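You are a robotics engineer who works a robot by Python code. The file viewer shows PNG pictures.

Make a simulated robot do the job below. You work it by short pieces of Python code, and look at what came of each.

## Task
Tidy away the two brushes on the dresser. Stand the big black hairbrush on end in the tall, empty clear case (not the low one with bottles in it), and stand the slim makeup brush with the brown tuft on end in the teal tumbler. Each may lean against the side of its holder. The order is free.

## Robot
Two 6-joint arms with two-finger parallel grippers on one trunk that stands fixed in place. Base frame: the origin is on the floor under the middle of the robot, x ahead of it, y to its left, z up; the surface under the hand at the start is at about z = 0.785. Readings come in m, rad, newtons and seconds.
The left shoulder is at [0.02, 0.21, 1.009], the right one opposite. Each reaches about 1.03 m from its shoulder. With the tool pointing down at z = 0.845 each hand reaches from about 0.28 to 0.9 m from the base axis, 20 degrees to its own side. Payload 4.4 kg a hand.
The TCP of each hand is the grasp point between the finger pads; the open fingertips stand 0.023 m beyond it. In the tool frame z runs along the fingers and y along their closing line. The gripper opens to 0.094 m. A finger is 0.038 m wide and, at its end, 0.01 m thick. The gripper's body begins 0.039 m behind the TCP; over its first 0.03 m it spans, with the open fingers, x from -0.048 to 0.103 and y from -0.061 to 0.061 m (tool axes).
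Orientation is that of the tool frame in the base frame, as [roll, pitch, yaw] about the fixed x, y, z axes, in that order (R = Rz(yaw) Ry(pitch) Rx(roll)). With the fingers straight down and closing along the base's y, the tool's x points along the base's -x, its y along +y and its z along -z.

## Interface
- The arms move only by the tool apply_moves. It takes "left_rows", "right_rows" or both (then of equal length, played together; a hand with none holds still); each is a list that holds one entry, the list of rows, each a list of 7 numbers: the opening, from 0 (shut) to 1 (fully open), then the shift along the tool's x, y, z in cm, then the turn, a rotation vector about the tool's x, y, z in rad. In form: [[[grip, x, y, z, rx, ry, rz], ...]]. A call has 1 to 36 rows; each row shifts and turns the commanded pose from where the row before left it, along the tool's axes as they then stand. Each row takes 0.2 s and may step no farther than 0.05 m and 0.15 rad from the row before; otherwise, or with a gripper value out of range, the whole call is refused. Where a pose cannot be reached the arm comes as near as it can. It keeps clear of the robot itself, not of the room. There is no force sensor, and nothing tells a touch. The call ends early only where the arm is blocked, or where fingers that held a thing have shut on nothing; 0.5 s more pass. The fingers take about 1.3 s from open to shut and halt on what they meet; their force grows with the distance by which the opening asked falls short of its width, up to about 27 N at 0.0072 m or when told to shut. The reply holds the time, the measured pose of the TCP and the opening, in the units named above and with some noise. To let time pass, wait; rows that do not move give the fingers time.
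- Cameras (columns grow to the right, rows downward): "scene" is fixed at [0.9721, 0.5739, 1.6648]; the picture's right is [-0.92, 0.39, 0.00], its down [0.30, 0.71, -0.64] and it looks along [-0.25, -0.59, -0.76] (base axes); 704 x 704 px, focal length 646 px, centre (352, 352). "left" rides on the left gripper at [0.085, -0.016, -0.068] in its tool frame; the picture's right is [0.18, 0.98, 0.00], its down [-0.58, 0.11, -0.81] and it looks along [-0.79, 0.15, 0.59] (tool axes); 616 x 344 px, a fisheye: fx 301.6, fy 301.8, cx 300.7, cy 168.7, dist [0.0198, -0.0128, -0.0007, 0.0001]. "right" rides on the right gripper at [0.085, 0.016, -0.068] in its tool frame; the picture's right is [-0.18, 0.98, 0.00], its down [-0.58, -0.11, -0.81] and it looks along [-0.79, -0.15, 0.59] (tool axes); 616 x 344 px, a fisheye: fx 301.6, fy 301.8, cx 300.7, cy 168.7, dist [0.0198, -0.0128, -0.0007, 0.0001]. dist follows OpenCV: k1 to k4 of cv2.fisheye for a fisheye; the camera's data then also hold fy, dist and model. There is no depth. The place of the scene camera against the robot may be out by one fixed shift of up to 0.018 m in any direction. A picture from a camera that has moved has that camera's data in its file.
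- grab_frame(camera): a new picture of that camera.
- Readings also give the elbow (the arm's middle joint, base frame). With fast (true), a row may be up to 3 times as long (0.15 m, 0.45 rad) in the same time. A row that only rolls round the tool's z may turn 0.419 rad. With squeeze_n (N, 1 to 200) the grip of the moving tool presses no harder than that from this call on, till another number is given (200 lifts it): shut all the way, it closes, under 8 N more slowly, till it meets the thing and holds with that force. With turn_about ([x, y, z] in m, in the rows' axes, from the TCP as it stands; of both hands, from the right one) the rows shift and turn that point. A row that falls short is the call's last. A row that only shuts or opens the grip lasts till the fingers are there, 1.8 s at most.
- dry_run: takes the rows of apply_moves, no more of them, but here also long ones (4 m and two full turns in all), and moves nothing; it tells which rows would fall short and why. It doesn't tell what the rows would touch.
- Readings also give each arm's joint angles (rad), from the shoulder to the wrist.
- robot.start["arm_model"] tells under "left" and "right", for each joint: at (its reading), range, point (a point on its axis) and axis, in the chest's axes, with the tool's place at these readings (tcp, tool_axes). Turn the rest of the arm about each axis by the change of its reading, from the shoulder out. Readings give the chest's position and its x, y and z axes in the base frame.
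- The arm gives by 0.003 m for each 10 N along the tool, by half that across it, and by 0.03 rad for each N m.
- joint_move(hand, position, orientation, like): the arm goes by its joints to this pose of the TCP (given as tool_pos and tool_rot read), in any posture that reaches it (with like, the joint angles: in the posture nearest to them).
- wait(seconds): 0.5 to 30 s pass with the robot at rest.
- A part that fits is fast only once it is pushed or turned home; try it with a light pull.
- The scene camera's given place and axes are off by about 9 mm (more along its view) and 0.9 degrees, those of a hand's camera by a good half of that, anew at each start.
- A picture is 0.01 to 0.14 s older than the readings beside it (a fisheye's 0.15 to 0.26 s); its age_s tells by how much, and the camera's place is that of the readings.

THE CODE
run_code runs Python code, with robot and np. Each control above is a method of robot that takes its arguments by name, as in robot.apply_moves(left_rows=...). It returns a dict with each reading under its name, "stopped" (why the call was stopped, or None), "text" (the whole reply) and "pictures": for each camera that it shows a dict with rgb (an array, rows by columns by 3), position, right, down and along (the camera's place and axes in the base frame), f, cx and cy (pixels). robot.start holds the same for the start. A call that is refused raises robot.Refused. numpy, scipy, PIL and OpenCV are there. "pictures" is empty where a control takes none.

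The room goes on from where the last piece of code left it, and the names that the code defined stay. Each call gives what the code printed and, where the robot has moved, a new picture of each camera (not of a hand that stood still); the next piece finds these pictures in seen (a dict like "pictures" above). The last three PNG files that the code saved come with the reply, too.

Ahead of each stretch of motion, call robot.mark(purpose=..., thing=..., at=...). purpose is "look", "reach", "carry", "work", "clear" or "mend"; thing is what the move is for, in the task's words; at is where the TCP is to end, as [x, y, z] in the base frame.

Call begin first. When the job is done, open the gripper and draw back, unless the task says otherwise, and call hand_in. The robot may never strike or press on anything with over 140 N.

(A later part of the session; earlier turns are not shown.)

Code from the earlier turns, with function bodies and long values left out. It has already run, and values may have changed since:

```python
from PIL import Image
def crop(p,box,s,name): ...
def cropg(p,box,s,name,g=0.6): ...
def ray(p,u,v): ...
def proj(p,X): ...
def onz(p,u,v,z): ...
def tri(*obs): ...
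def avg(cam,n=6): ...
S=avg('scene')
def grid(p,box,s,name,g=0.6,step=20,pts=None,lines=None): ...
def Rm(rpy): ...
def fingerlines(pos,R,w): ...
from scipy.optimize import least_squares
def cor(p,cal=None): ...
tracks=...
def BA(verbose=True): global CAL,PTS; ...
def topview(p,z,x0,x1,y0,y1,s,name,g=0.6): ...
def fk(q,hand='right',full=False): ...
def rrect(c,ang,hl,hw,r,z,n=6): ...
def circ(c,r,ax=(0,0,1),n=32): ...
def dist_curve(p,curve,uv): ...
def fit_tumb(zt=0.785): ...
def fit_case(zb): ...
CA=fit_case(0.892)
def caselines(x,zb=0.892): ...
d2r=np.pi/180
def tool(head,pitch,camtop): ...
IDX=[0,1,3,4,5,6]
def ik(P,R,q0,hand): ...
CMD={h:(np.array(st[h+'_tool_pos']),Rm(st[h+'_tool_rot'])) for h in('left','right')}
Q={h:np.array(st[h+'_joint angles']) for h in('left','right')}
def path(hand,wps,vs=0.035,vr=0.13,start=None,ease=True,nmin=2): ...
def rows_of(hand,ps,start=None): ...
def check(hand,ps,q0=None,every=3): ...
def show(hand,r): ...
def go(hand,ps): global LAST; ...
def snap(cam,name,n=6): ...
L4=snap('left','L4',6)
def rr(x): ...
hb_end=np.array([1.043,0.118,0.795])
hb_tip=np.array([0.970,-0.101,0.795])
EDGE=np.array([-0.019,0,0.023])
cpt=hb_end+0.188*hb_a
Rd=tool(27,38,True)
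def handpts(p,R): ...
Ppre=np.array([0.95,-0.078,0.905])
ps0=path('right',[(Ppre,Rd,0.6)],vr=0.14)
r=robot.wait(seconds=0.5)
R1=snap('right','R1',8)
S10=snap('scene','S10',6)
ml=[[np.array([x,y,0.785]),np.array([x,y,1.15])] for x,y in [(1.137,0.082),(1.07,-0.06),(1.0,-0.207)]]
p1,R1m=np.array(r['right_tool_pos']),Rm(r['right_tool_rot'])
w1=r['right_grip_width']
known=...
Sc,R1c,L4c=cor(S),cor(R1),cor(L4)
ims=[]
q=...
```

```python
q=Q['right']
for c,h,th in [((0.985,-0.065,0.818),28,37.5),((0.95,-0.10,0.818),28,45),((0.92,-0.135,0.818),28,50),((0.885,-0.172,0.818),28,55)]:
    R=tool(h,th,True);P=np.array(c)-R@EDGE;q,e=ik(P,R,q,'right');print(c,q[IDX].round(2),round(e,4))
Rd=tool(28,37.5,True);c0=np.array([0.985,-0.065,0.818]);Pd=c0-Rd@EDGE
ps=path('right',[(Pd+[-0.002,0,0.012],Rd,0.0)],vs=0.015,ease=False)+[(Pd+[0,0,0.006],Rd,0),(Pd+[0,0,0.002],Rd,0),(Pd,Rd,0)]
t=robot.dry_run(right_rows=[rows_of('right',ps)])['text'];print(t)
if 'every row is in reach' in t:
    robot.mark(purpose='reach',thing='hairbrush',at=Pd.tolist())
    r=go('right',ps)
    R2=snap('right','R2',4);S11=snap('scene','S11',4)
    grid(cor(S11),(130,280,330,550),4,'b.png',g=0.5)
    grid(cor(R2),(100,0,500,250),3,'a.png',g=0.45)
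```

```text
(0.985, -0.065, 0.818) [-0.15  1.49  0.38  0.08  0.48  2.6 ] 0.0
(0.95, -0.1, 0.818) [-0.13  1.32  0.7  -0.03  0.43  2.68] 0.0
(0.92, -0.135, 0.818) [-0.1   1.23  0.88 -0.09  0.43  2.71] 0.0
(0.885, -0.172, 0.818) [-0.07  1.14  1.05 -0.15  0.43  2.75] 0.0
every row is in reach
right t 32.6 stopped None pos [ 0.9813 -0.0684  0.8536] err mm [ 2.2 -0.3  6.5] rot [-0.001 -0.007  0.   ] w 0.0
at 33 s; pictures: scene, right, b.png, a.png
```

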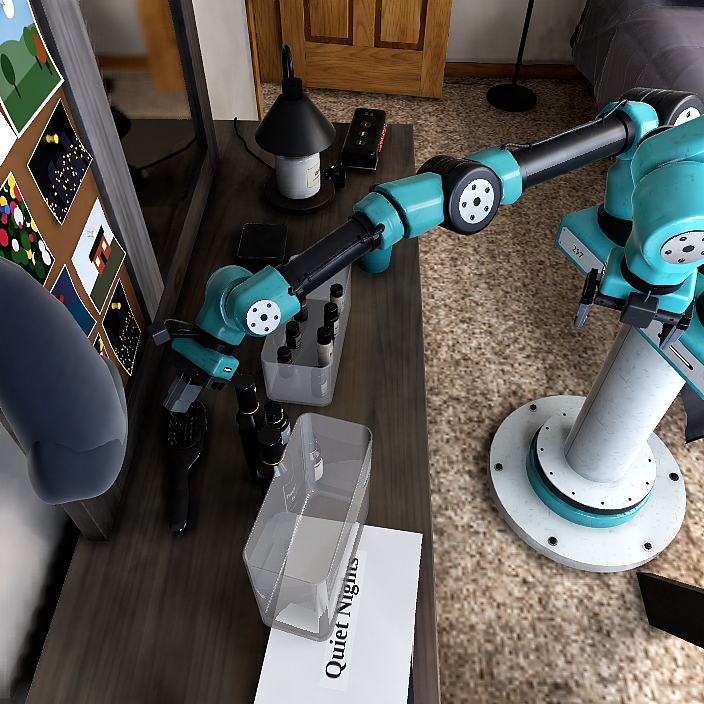

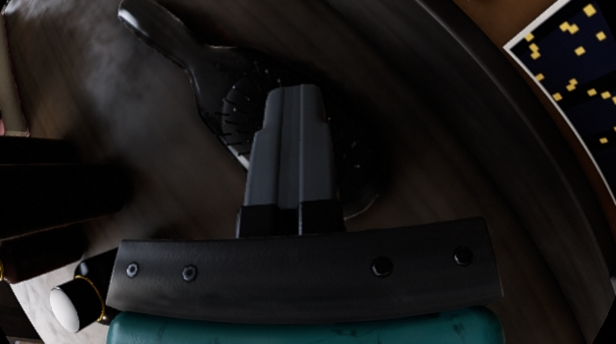

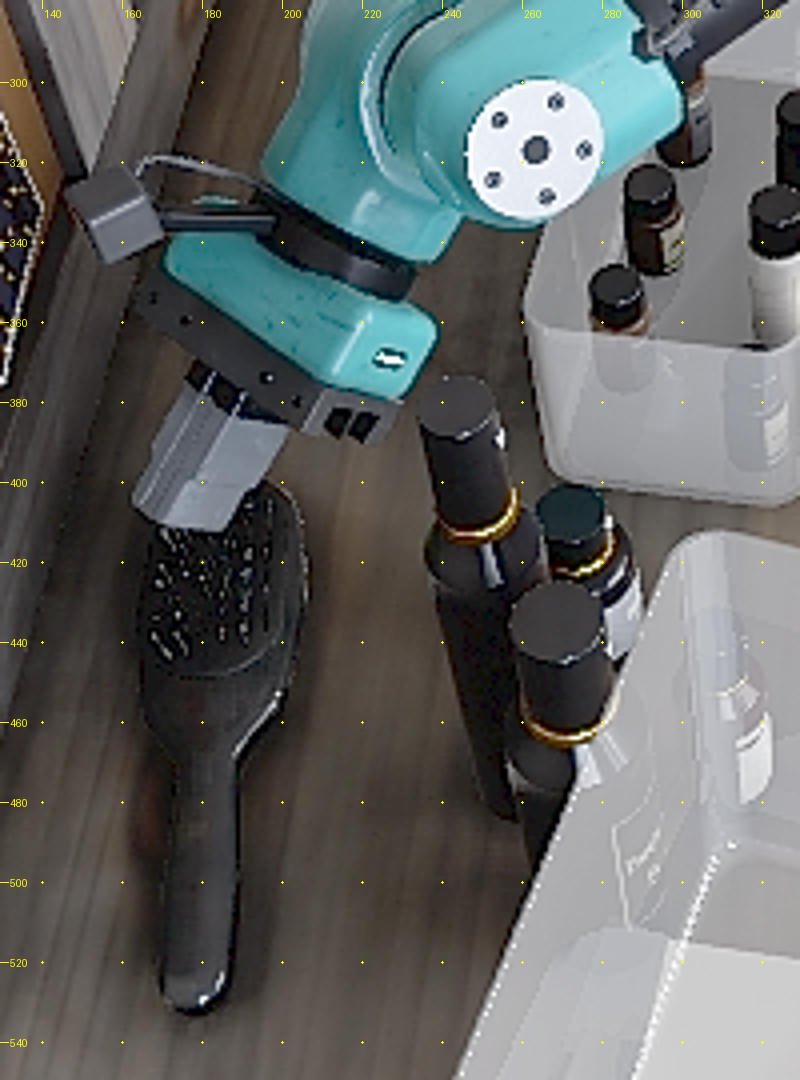

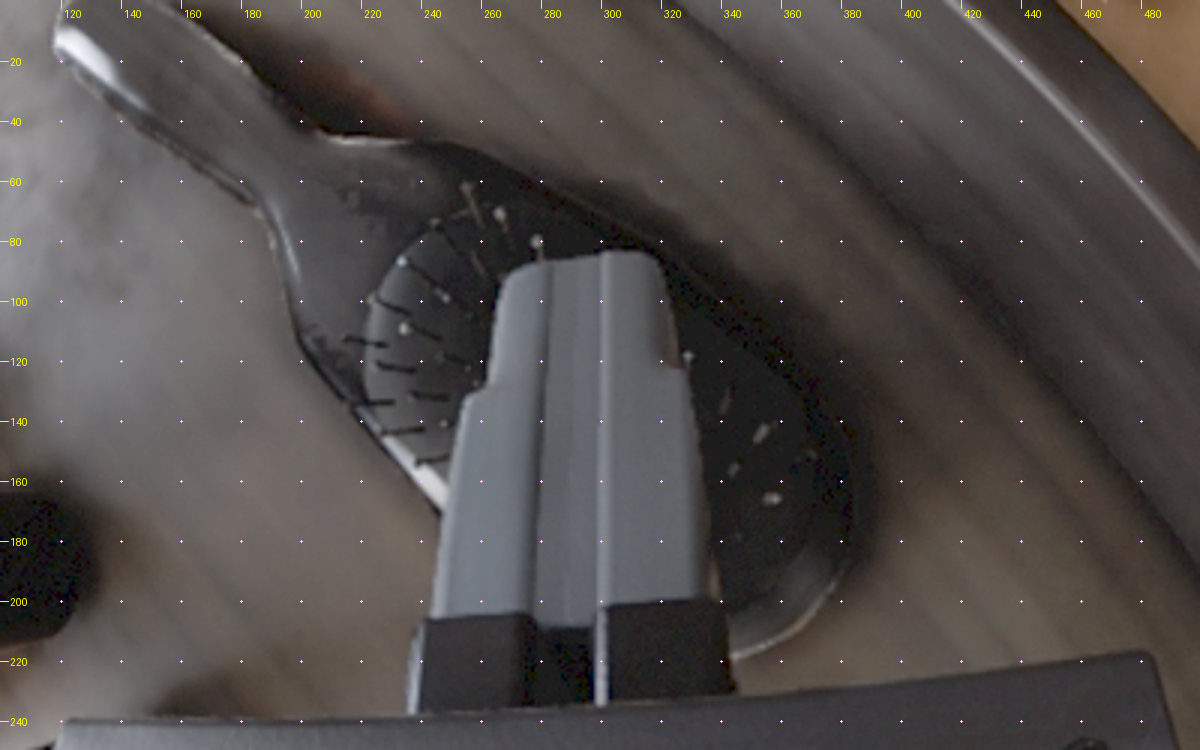

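```python
cA=np.array([0.985,-0.065,0.821]);cB=np.array([0.887,-0.170,0.821])
def dragpose(f,z=0.821):
    R=tool(28,37.5+15*f,True);c=cA+f*(cB-cA);c[2]=z;return (c-R@EDGE,R,0.0)
robot.mark(purpose='work',thing='hairbrush',at=dragpose(1)[0].tolist())
r=go('right',[dragpose(f) for f in (0.02,0.07,0.13,0.18,0.21)])
R3=snap('right','R3',4);S12=snap('scene','S12',4)
topview(cor(S12),0.797,0.8,1.1,-0.25,0.15,2200,'a.png',0.45)
```

```text
right t 33.9 stopped None pos [ 0.9593 -0.0881  0.8529] err mm [-0.6  1.3  2.5] rot [-0.002 -0.002  0.003] w 0.0
at 34 s; pictures: scene, right, a.png
```

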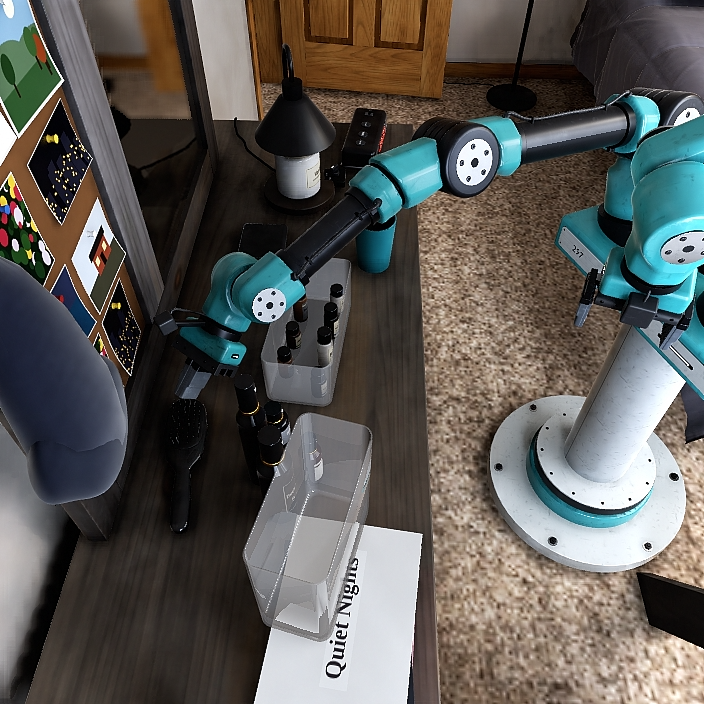

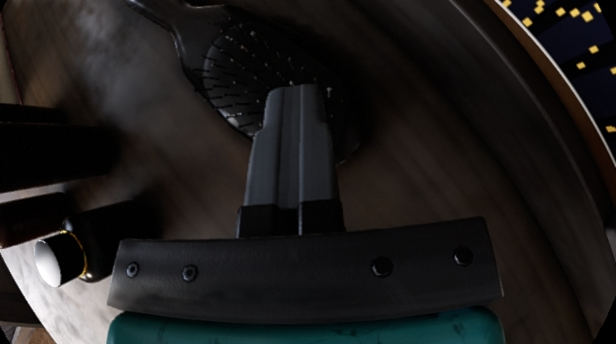

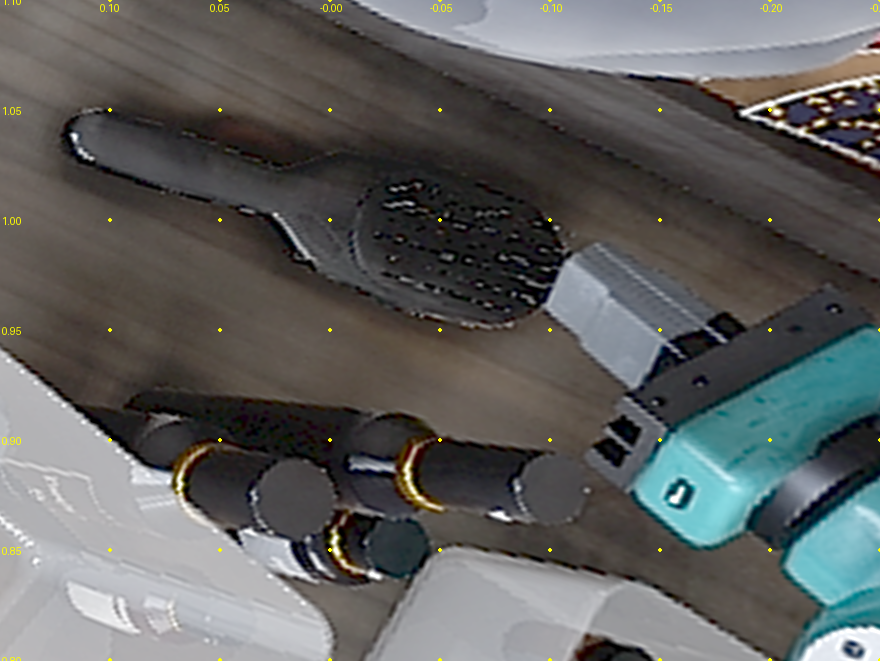

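```python
ims=[]
for p in (cor(S10),cor(S11),cor(S12)):
    grid(p,(150,385,220,545),5.5,'t.png',g=0.45,step=10);ims.append(np.array(Image.open('t.png')))
Image.fromarray(np.hstack(ims)).save('a.png')
ims=[]
for p in (cor(R1),cor(R2),cor(R3)):
    topview(p,0.797,0.93,1.07,-0.14,0.14,3000,'t.png',0.4);ims.append(np.array(Image.open('t.png')))
Image.fromarray(np.vstack(ims)).save('b.png')
Sc=cor(S)
top=[(291,256),(298,254.5),(325,256.5),(346,258.5),(351,263),(343,305),(332,360),(325,367),(295,364),(266,361.5),(260.5,355),(275,305)]
topL=[(41,10),(36,60),(35,110),(44,130),(80,147),(125,168),(137,150),(152,65),(168,5)]
def rr2(x): return [dist_curve(Sc,rrect(x[:2],x[2],x[3],x[4],x[5],x[6]),uv) for uv in top]+[dist_curve(cor(L4),rrect(x[:2],x[2],x[3],x[4],x[5],x[6]),uv)/2 for uv in topL[2:7]]
s=least_squares(rr2,[0.745,-0.14,1.01,0.125,0.055,0.013,0.888],x_scale=0.01);LC=s.x;print(LC,s.fun.round(1))
grid(Sc,(240,240,380,420),5,'c.png',lines=[rrect(LC[:2],*LC[2:])])
```

```text
[ 0.7439 -0.1348  1.0218  0.1238  0.0553  0.0152  0.8897] [0.  0.6 0.1 0.4 0.1 0.2 0.6 0.2 0.5 0.6 0.1 0.  0.1 0.2 0.3 0.  1.1]
at 34 s; pictures: t.png, b.png, c.png
```

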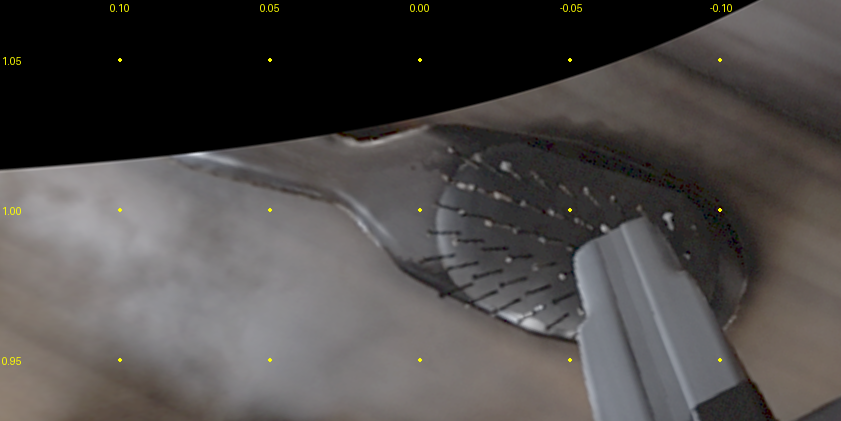

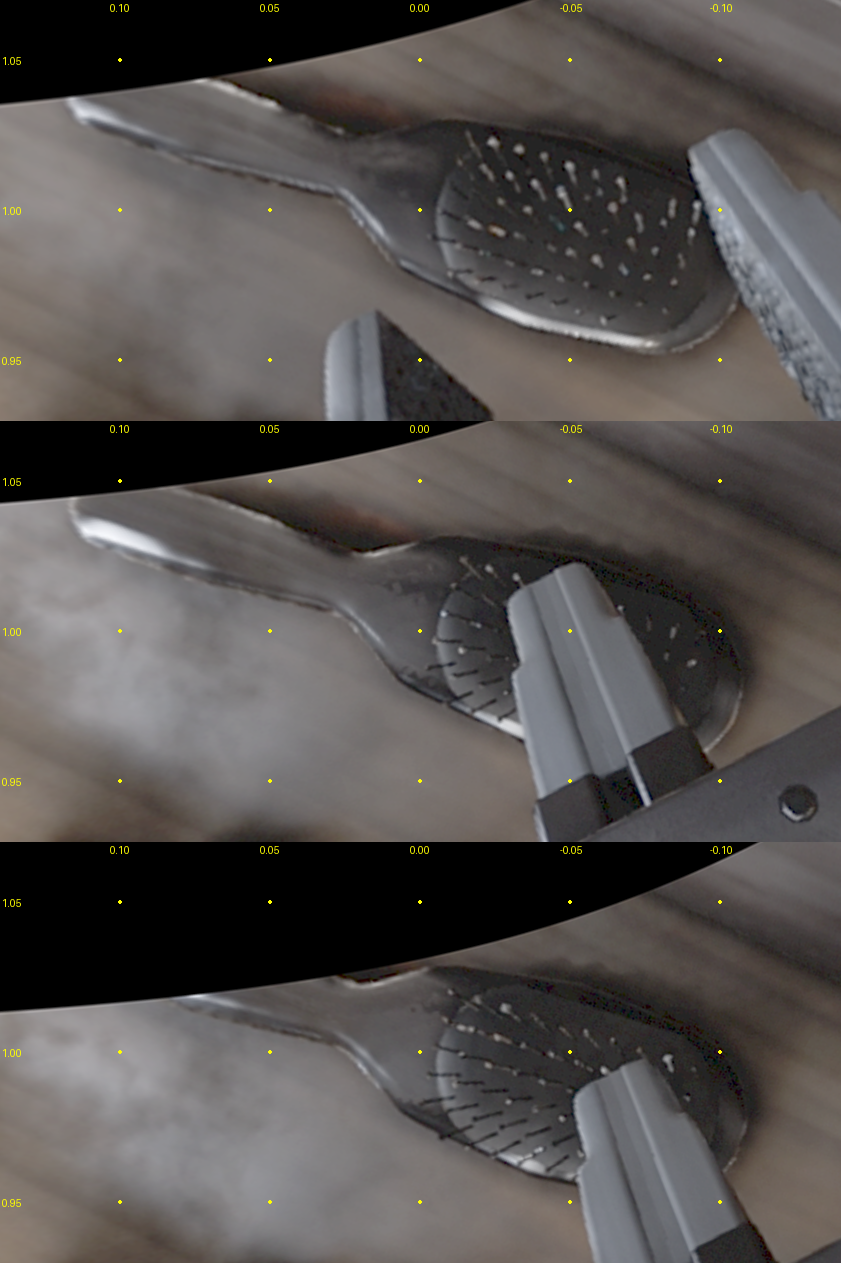

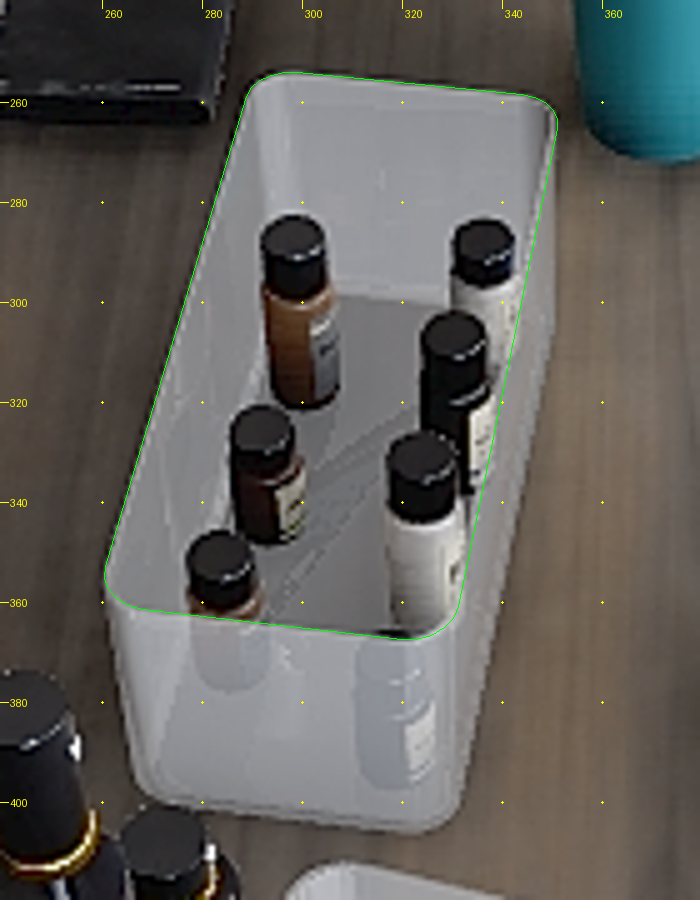

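View /workdir/runs/start0/a.png

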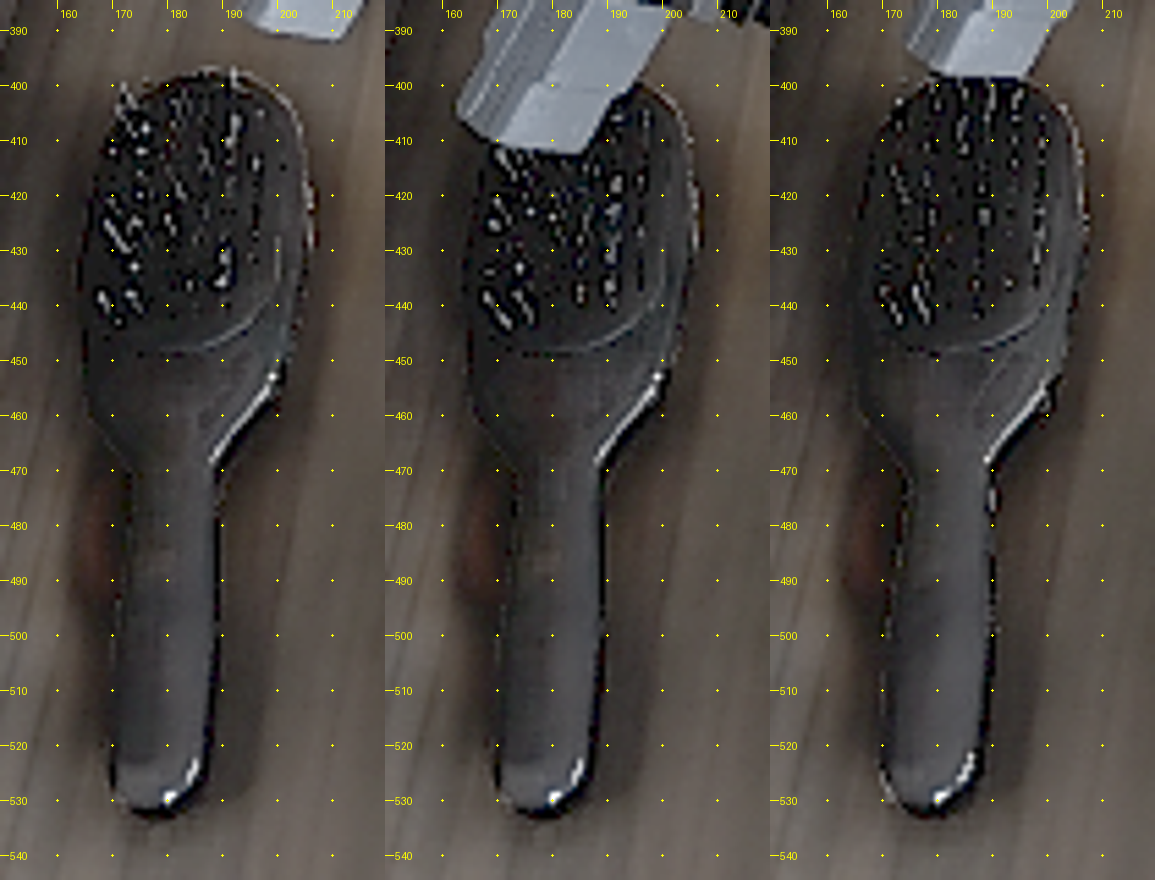

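```python
def armshapes(q,w):
    P,R,pts,axs,_=fk(q,full=True);W=pts[5];a6=axs[5]/np.linalg.norm(axs[5]);f=axs[4]/np.linalg.norm(axs[4])
    sh={}
    sh['housing']=[circ(W+t*a6,0.042,a6) for t in (-0.04,-0.02,0,0.035)]+[circ(W+t*R[:,2],0.042,R[:,2]) for t in (0.03,0.06,0.08)]
    sh['bracket']=[circ(W+t*a6-b*f,0.04,a6) for t in (0.04,0.08) for b in (0,0.04)]
    sh['tube']=[circ(W-b*f,0.033,f) for b in np.arange(0.06,0.24,0.01)]
    def box(x,y,z):
        c=[P+R@np.array([i,j,k]) for i in x for j in y for k in z];E=[(0,1),(2,3),(4,5),(6,7),(0,2),(1,3),(4,6),(5,7),(0,4),(1,5),(2,6),(3,7)]
        return [list(np.linspace(c[i],c[j],8)) for i,j in E]
    sh['body']=box((-0.024,0.024),(-0.048,0.048),(-0.095,-0.039))+box((-0.048,-0.02),(-0.016,0.016),(-0.08,-0.039))
    sh['fing']=box((-0.019,0.019),(w/2,w/2+0.014),(-0.055,0.023))+box((-0.019,0.019),(-w/2-0.014,-w/2),(-0.055,0.023))
    sh['cam']=box((0.075,0.105),(0,0.034),(-0.092,-0.058))
    return sh
def d_rr(X,C):
    u=np.array([np.cos(C[2]),np.sin(C[2])]);v=np.array([-u[1],u[0]]);D=X[:,:2]-C[:2]
    a=np.abs(D@u)-(C[3]-C[5]);b=np.abs(D@v)-(C[4]-C[5]);dh=np.hypot(np.maximum(a,0),np.maximum(b,0))+np.minimum(np.maximum(a,b),0)-C[5];dz=X[:,2]-C[6]
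    return np.hypot(np.maximum(dh,0),np.maximum(dz,0))+np.minimum(np.maximum(dh,dz),0)
BOT=[np.array([*PTS[k][:2],0,0.021,0.021,0.021,PTS[k][2]]) for k in('T1','T2','T3','T4')]
def clear(q,w):
    sh={k:np.concatenate([np.array(c) for c in v]) for k,v in armshapes(q,w).items()};A=np.concatenate(list(sh.values()))
    out={k:int(1000*d_rr(X,LC).min()) for k,X in sh.items() if k!='cam'}
    out['bottles']=int(1000*min(d_rr(A,B).min() for B in BOT));out['mirror']=int(1000*(0.992-(A[:,:2]@[0.904,-0.428]).max()));out['table']=int(1000*(A[:,2].min()-0.785));out['tall']=int(1000*d_rr(A,CA).min())
    return out
grid(cor(S12),(140,150,440,430),3.8,'a.png',lines=[c for k,v in armshapes(Q['right'],0).items() for c in (v[::4] if k=='tube' else v)])
FAR=lambda w:np.array([-0.019,w/2,0.023])
q=Q['right']
for c,h,th,w in [((1.005,-0.099,0.835),37,34,.094),((1.005,-0.099,0.789),37,34,.094),((1.003,-0.1005,0.789),37,36,.094),((1.002,-0.102,0.789),33,37,.094),((0.98,-0.088,0.789),50,36,.094),((0.975,-0.085,0.789),55,36,.085),((0.975,-0.075,0.789),55,35,.085)]:
    R=tool(h,th,True);P=np.array(c)-R@FAR(w);q,e=ik(P,R,q,'right');_,_,pts,axs,_=fk(q,full=True)
    print(c,h,th,q[IDX].round(2),round(e,4),'wr',pts[5].round(3),round(np.linalg.norm(pts[5]-pts[1]),4),clear(q,w),robot.dry_run(right_rows=[rows_of('right',[(P,R,1)])])['text'])
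```

```text
(1.005, -0.099, 0.835) 37 34 [-0.12  1.44  0.39  0.37  0.56  2.24] 0.0 wr [ 0.853 -0.155  0.963] 0.8359 {'housing': 35, 'bracket': 70, 'tube': 52, 'body': 24, 'fing': 39, 'bottles': 51, 'mirror': 18, 'table': 49, 'tall': 202} every row is in reach
(1.005, -0.099, 0.789) 37 34 [-0.1   1.54  0.29  0.4   0.57  2.2 ] 0.0 wr [ 0.853 -0.155  0.917] 0.8397 {'housing': 13, 'bracket': 26, 'tube': 6, 'body': 23, 'fing': 39, 'bottles': 51, 'mirror': 18, 'table': 3, 'tall': 202} every row is in reach
(1.003, -0.1005, 0.789) 37 36 [-0.11  1.54  0.28  0.33  0.6   2.26] 0.0 wr [ 0.854 -0.154  0.922] 0.8408 {'housing': 16, 'bracket': 28, 'tube': 11, 'body': 23, 'fing': 38, 'bottles': 51, 'mirror': 19, 'table': 4, 'tall': 202} every row is in reach
(1.002, -0.102, 0.789) 33 37 [-0.12  1.51  0.36  0.24  0.51  2.38] 0.0 wr [ 0.852 -0.143  0.925] 0.8389 {'housing': 12, 'bracket': 24, 'tube': 17, 'body': 20, 'fing': 43, 'bottles': 49, 'mirror': 18, 'table': 4, 'tall': 203} every row is in reach
(0.98, -0.088, 0.789) 50 36 [-0.08  1.46  0.4   0.54  0.73  1.93] 0.0 wr [ 0.847 -0.173  0.922] 0.8325 {'housing': 16, 'bracket': 41, 'tube': 15, 'body': 13, 'fing': 7, 'bottles': 30, 'mirror': 49, 'table': 4, 'tall': 187} every row is in reach
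(0.975, -0.085, 0.789) 55 36 [-0.07  1.51  0.28  0.54  0.86  1.9 ] 0.0 wr [ 0.854 -0.184  0.922] 0.8387 {'housing': 25, 'bracket': 44, 'tube': 13, 'body': 19, 'fing': 13, 'bottles': 32, 'mirror': 56, 'table': 4, 'tall': 194} every row is in reach
(0.975, -0.075, 0.789) 55 35 [-0.07  1.51  0.29  0.56  0.84  1.88] 0.0 wr [ 0.852 -0.176  0.919] 0.838 {'housing': 19, 'bracket': 43, 'tube': 10, 'body': 14, 'fing': 8, 'bottles': 26, 'mirror': 61, 'table': 3, 'tall': 185} every row is in reach
at 34 s; pictures: scene, a.png
```

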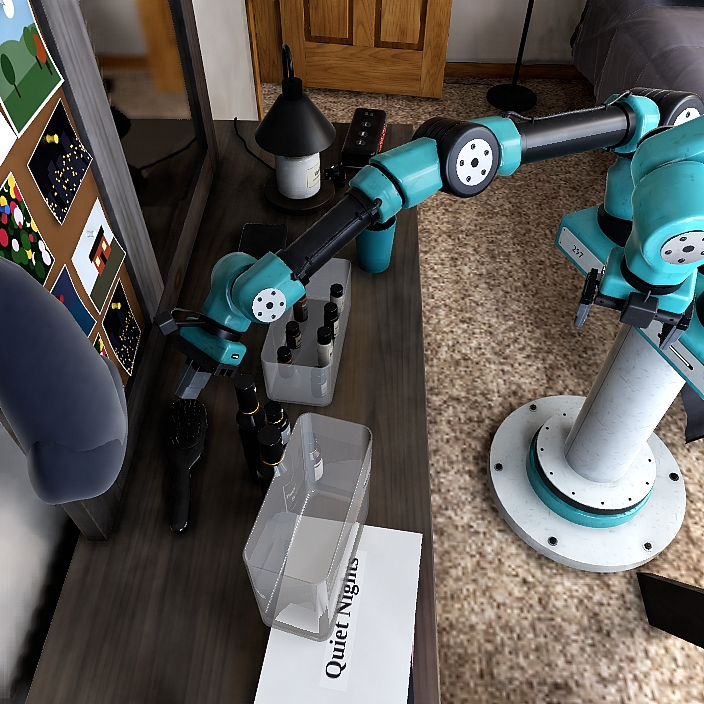

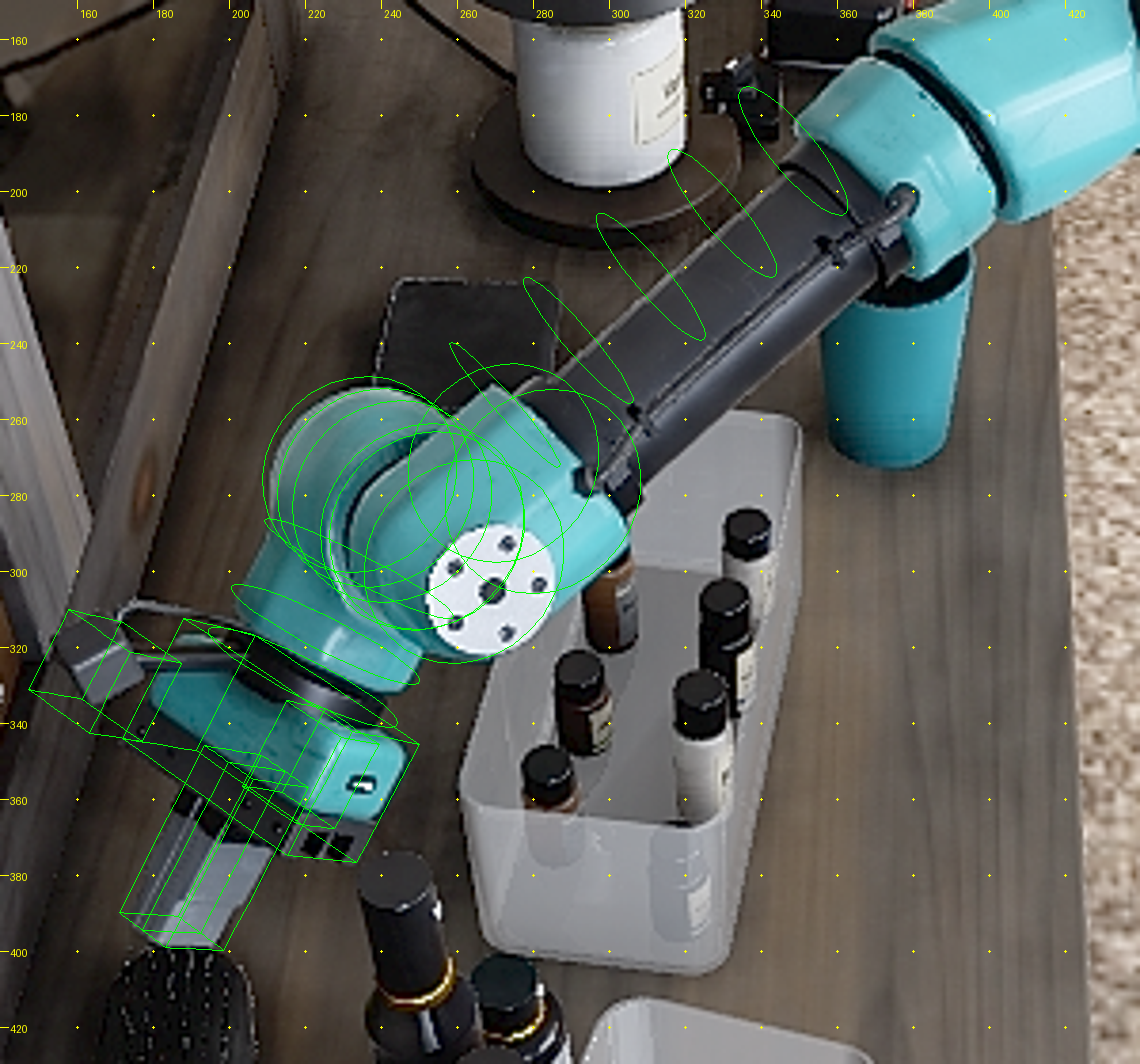

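```python
_old=armshapes
def armshapes(q,w):
    sh=_old(q,w);P,R,pts,axs,_=fk(q,full=True);f=axs[4]/np.linalg.norm(axs[4]);W0=pts[4]+f*((pts[5]-pts[4])@f)
    sh['tube']=[circ(W0-b*f,0.037,f) for b in np.arange(0.03,0.24,0.01)];return sh
P,R,pts,axs,_=fk(Q['right'],full=True);f=axs[4]/np.linalg.norm(axs[4]);print(pts[4]+f*((pts[5]-pts[4])@f)-pts[5])
def fp(c,h,th,w):
    R=tool(h,th,True);return (np.array(c)-R@FAR(w),R,min(1.0,w/0.094))
P0_,R0_=CMD['right']
tgt=fp((1.005,-0.099,0.832),37,34,0.094)
ps=[(P0_+[0,0,0.006],R0_,0.0),(P0_+[0.001,0.002,0.012],R0_,0.15)]
ps+=path('right',[tgt],start=ps[-1],vs=0.008,vr=0.045)
qs=check('right',ps)
print([clear(q,p[2]*0.094) for q,p in zip(qs,ps)][-1])
robot.mark(purpose='reach',thing='hairbrush',at=fp((1.005,-0.099,0.789),37,34,0.094)[0].tolist())
r=go('right',ps);r=robot.wait(seconds=0.5);show('right',r)
R4=snap('right','R4',6);S13=snap('scene','S13',6)
def foot(P,R,w):
    return [[P+R@np.array(v) for v in [(-.019,s*w/2,-0.02),(-.019,s*w/2,.023),(.019,s*w/2,.023),(.019,s*(w/2+.01),.023),(-.019,s*(w/2+.01),.023),(-.019,s*w/2,.023)]] for s in(1,-1)]
low=fp((1.005,-0.099,0.789),37,34,0.094)
grid(cor(R4),(100,0,500,250),3,'a.png',g=0.4,lines=foot(low[0],low[1],0.094))
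grid(cor(S13),(130,300,290,550),4.5,'b.png',g=0.5,lines=foot(low[0],low[1],0.094))
topview(cor(R4),0.795,0.93,1.07,-0.14,0.14,3500,'c.png',0.4)
```

```text
[-0.0081  0.0647  0.0271]
0 [ 0.96  -0.089  0.856] wr [ 0.841 -0.152  0.972] [-0.14  1.35  0.63  0.05  0.41  2.61] err 0.0000 dq 0.01
3 [ 0.964 -0.081  0.862] wr [ 0.845 -0.152  0.972] [-0.13  1.38  0.56  0.17  0.45  2.47] err 0.0000 dq 0.10
6 [ 0.969 -0.068  0.861] wr [ 0.852 -0.155  0.961] [-0.12  1.44  0.41  0.36  0.55  2.25] err 0.0000 dq 0.05
7 [ 0.97  -0.067  0.861] wr [ 0.853 -0.155  0.96 ] [-0.12  1.45  0.38  0.38  0.56  2.23] err 0.0000 dq 0.02
{'housing': 33, 'bracket': 67, 'tube': 85, 'body': 23, 'fing': 39, 'bottles': 51, 'mirror': 18, 'table': 47, 'tall': 202}
right t 36.0 stopped None pos [ 0.97   -0.067   0.8605] err mm [ 0.  -0.5 -0.1] rot [-0.    -0.005  0.001] w 0.0939
right t 36.5 stopped None pos [ 0.9699 -0.067   0.8603] err mm [-0.1 -0.5 -0.3] rot [-0.    -0.002  0.002] w 0.0939
at 36 s; pictures: scene, right, a.png, b.png, c.png
```

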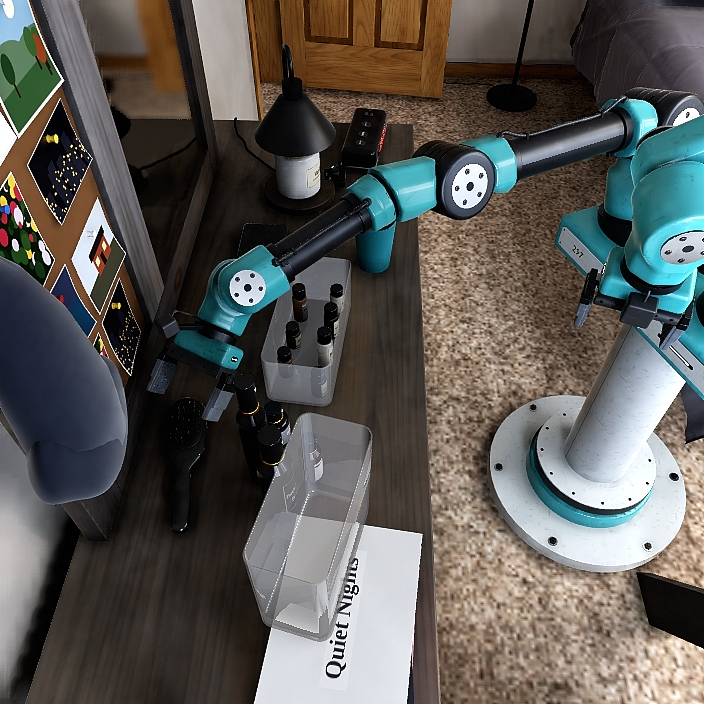

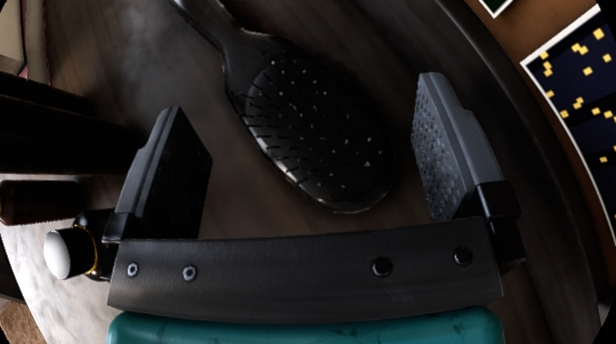

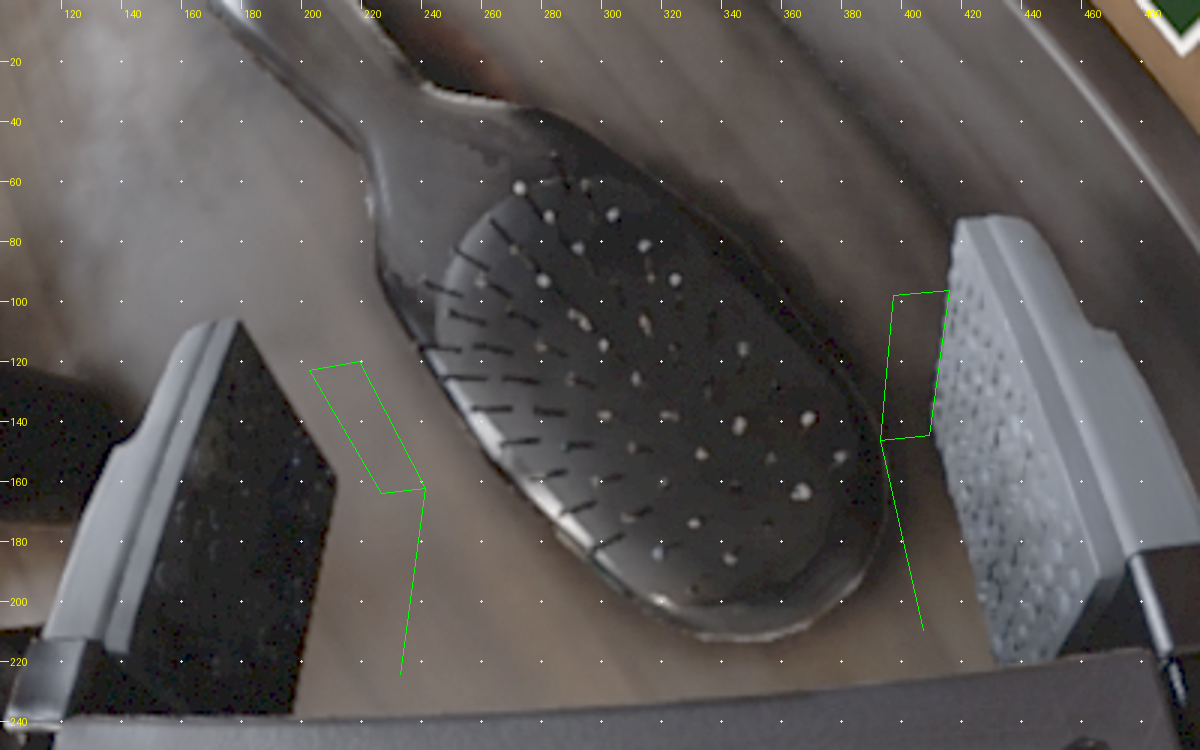

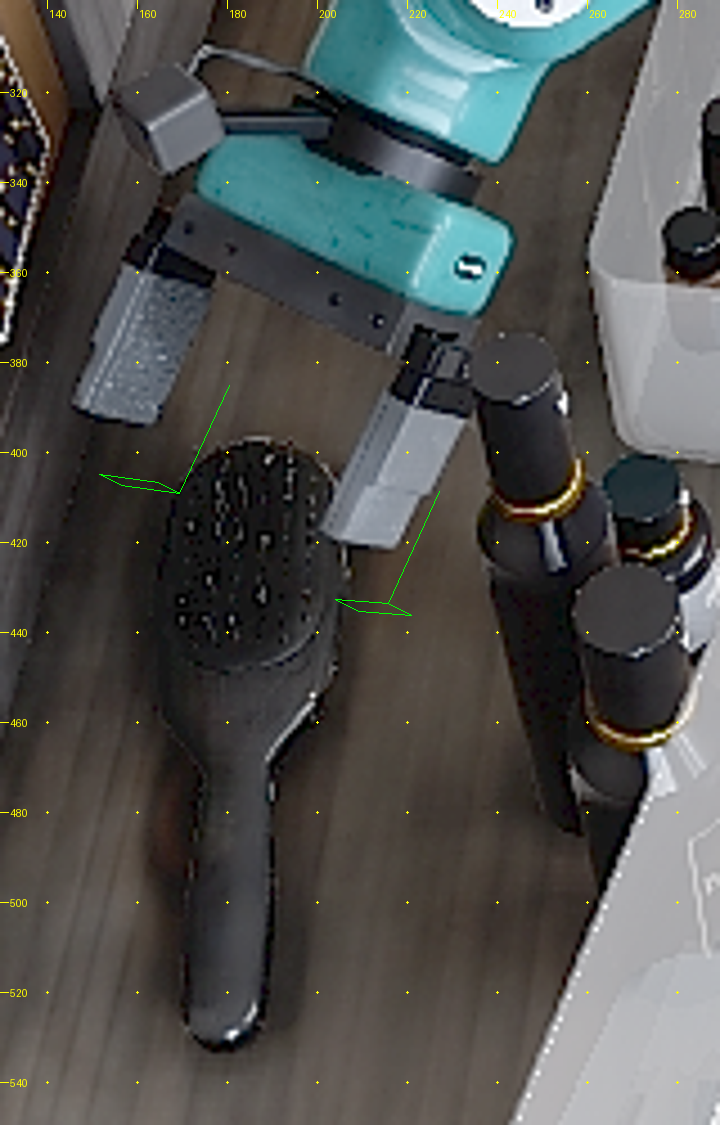

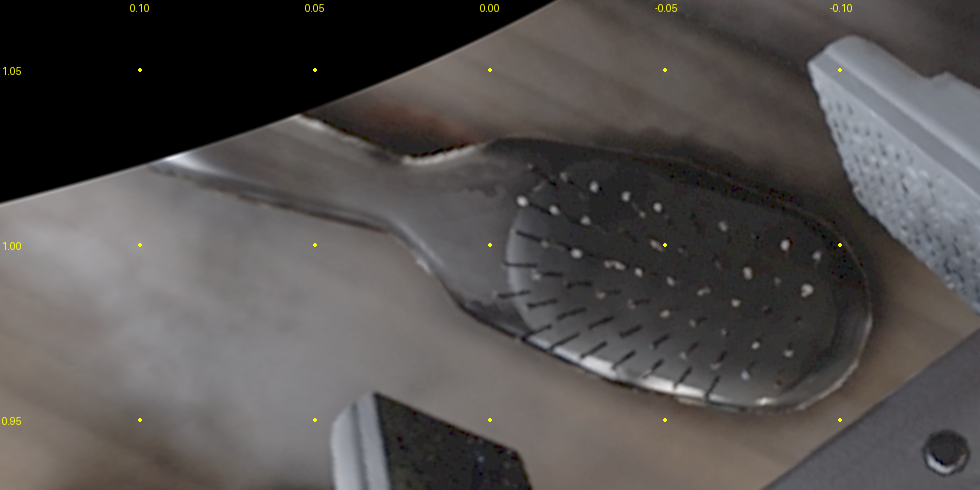

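```python
OUT=np.array([(0.983,0.008),(0.972,-0.012),(0.962,-0.035),(0.955,-0.06),(0.952,-0.08),(0.955,-0.093),(0.965,-0.104),(0.98,-0.109),(0.993,-0.106),(1.004,-0.097),(1.013,-0.083),(1.022,-0.057),(1.028,-0.03),(1.030,-0.005)])
for h in (33,37,41,45):
  for th in (29,31,33):
    a_=np.array([np.cos(h*d2r),np.sin(h*d2r)]);n_=np.array([a_[1],-a_[0]]);i=np.argmax(OUT@n_);base=OUT[i]+0.006*n_;best=None;q=Q['right']
    for t in np.arange(-0.012,0.03,0.003):
        P,R,_=fp(np.r_[base+t*a_,0.789],h,th,0.094);q,e=ik(P,R,q,'right')
        if e>1e-5 or q[3]<0.29: break
        best=(round(t,3),(base+t*a_).round(4),q.copy())
    if best: print(h,th,best[0],best[1],clear(best[2],0.094))
```

```text
33 29 0.021 [ 1.0139 -0.0996] {'housing': 3, 'bracket': 17, 'tube': 35, 'body': 26, 'fing': 50, 'bottles': 53, 'mirror': 11, 'table': 4, 'tall': 207}
33 31 0.018 [ 1.0114 -0.1012] {'housing': 5, 'bracket': 19, 'tube': 37, 'body': 25, 'fing': 48, 'bottles': 53, 'mirror': 12, 'table': 4, 'tall': 207}
33 33 0.015 [ 1.0088 -0.1029] {'housing': 8, 'bracket': 20, 'tube': 40, 'body': 24, 'fing': 47, 'bottles': 53, 'mirror': 13, 'table': 4, 'tall': 207}
37 29 0.015 [ 1.0086 -0.1018] {'housing': 8, 'bracket': 25, 'tube': 39, 'body': 26, 'fing': 39, 'bottles': 56, 'mirror': 15, 'table': 3, 'tall': 206}
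37 31 0.015 [ 1.0086 -0.1018] {'housing': 11, 'bracket': 25, 'tube': 40, 'body': 26, 'fing': 40, 'bottles': 56, 'mirror': 15, 'table': 4, 'tall': 206}
37 33 0.012 [ 1.0062 -0.1036] {'housing': 14, 'bracket': 27, 'tube': 43, 'body': 26, 'fing': 39, 'bottles': 56, 'mirror': 16, 'table': 3, 'tall': 206}
41 29 -0.003 [ 1.0057 -0.1035] {'housing': 16, 'bracket': 30, 'tube': 41, 'body': 29, 'fing': 33, 'bottles': 57, 'mirror': 18, 'table': 4, 'tall': 207}
41 31 -0.006 [ 1.0034 -0.1055] {'housing': 18, 'bracket': 32, 'tube': 44, 'body': 28, 'fing': 32, 'bottles': 58, 'mirror': 19, 'table': 4, 'tall': 208}
41 33 -0.009 [ 1.0011 -0.1074] {'housing': 20, 'bracket': 34, 'tube': 47, 'body': 28, 'fing': 31, 'bottles': 57, 'mirror': 19, 'table': 4, 'tall': 208}
45 29 -0.012 [ 0.9998 -0.1097] {'housing': 24, 'bracket': 34, 'tube': 46, 'body': 32, 'fing': 29, 'bottles': 59, 'mirror': 21, 'table': 3, 'tall': 212}
at 36 s; pictures: none, as the robot has not moved
```

```python
w1=fp((1.008,-0.102,0.815),37,31,0.094);w2=fp((1.008,-0.102,0.7895),37,31,0.094)
psA=path('right',[w1,w2],vs=0.012,vr=0.05)
w3=fp((0.996,-0.098,0.7895),43,33,0.094);w4=fp((0.980,-0.091,0.7895),51,36,0.088)
psB=path('right',[w3,w4],start=psA[-1],vs=0.008,vr=0.05)
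qs=check('right',psA+psB)
for q,p in zip(qs,psA+psB): print(q[3].round(2),clear(q,p[2]*0.094))
print(robot.dry_run(right_rows=[rows_of('right',psA+psB)])['text'])
```

```text
0 [ 0.971 -0.068  0.856] wr [ 0.852 -0.157  0.953] [-0.11  1.46  0.38  0.41  0.55  2.2 ] err 0.0000 dq 0.03
3 [ 0.972 -0.07   0.828] wr [ 0.85  -0.162  0.918] [-0.09  1.5   0.34  0.51  0.53  2.1 ] err 0.0000 dq 0.02
6 [ 0.969 -0.07   0.818] wr [ 0.85  -0.164  0.91 ] [-0.09  1.52  0.32  0.51  0.56  2.08] err 0.0000 dq 0.03
9 [ 0.951 -0.069  0.818] wr [ 0.849 -0.175  0.917] [-0.07  1.49  0.36  0.54  0.68  1.97] err 0.0000 dq 0.04
12 [ 0.941 -0.069  0.818] wr [ 0.851 -0.18   0.922] [-0.07  1.49  0.34  0.53  0.77  1.94] err 0.0000 dq 0.02
0.38 {'housing': 31, 'bracket': 62, 'tube': 80, 'body': 24, 'fing': 39, 'bottles': 53, 'mirror': 17, 'table': 42, 'tall': 203}
0.37 {'housing': 24, 'bracket': 53, 'tube': 70, 'body': 26, 'fing': 40, 'bottles': 55, 'mirror': 15, 'table': 33, 'tall': 206}
0.36 {'housing': 18, 'bracket': 44, 'tube': 60, 'body': 26, 'fing': 40, 'bottles': 55, 'mirror': 15, 'table': 24, 'tall': 206}
0.34 {'housing': 15, 'bracket': 35, 'tube': 51, 'body': 26, 'fing': 40, 'bottles': 55, 'mirror': 15, 'table': 14, 'tall': 206}
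0.32 {'housing': 12, 'bracket': 29, 'tube': 45, 'body': 26, 'fing': 40, 'bottles': 55, 'mirror': 15, 'table': 7, 'tall': 206}
0.31 {'housing': 11, 'bracket': 26, 'tube': 41, 'body': 26, 'fing': 40, 'bottles': 55, 'mirror': 15, 'table': 4, 'tall': 206}
0.32 {'housing': 12, 'bracket': 28, 'tube': 43, 'body': 25, 'fing': 36, 'bottles': 54, 'mirror': 18, 'table': 4, 'tall': 204}
0.35 {'housing': 14, 'bracket': 32, 'tube': 47, 'body': 23, 'fing': 29, 'bottles': 51, 'mirror': 24, 'table': 4, 'tall': 201}
0.36 {'housing': 17, 'bracket': 35, 'tube': 50, 'body': 21, 'fing': 23, 'bottles': 47, 'mirror': 29, 'table': 4, 'tall': 198}
0.36 {'housing': 20, 'bracket': 38, 'tube': 52, 'body': 20, 'fing': 19, 'bottles': 44, 'mirror': 35, 'table': 4, 'tall': 197}
0.36 {'housing': 20, 'bracket': 41, 'tube': 55, 'body': 19, 'fing': 16, 'bottles': 41, 'mirror': 41, 'table': 4, 'tall': 196}
0.35 {'housing': 22, 'bracket': 43, 'tube': 56, 'body': 19, 'fing': 14, 'bottles': 39, 'mirror': 46, 'table': 4, 'tall': 196}
0.34 {'housing': 23, 'bracket': 44, 'tube': 57, 'body': 19, 'fing': 13, 'bottles': 37, 'mirror': 48, 'table': 4, 'tall': 196}
every row is in reach
at 36 s; pictures: scene
```

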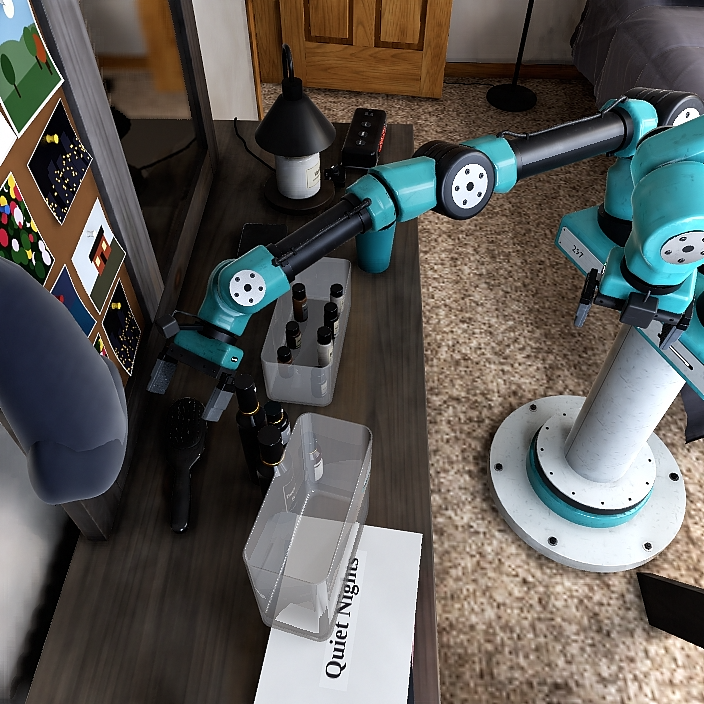

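```python
robot.mark(purpose='reach',thing='hairbrush',at=psA[-1][0].tolist())
r=go('right',psA)
def look(n):
    Rn=snap('right','R%d'%n,5);Sn=snap('scene','SS%d'%n,5)
    grid(cor(Rn),(100,0,500,250),3,'a.png',g=0.4)
    grid(cor(Sn),(130,240,360,550),3.8,'b.png',g=0.5,lines=[rrect(LC[:2],*LC[2:])])
    topview(cor(Rn),0.795,0.88,1.07,-0.17,0.13,3500,'c.png',0.4)
look(5)
```

```text
right t 38.0 stopped None pos [ 0.9718 -0.0706  0.8165] err mm [ 0.  -0.2 -1.1] rot [ 0.001 -0.002  0.004] w 0.0939
at 38 s; pictures: scene, right, a.png, b.png, c.png
```

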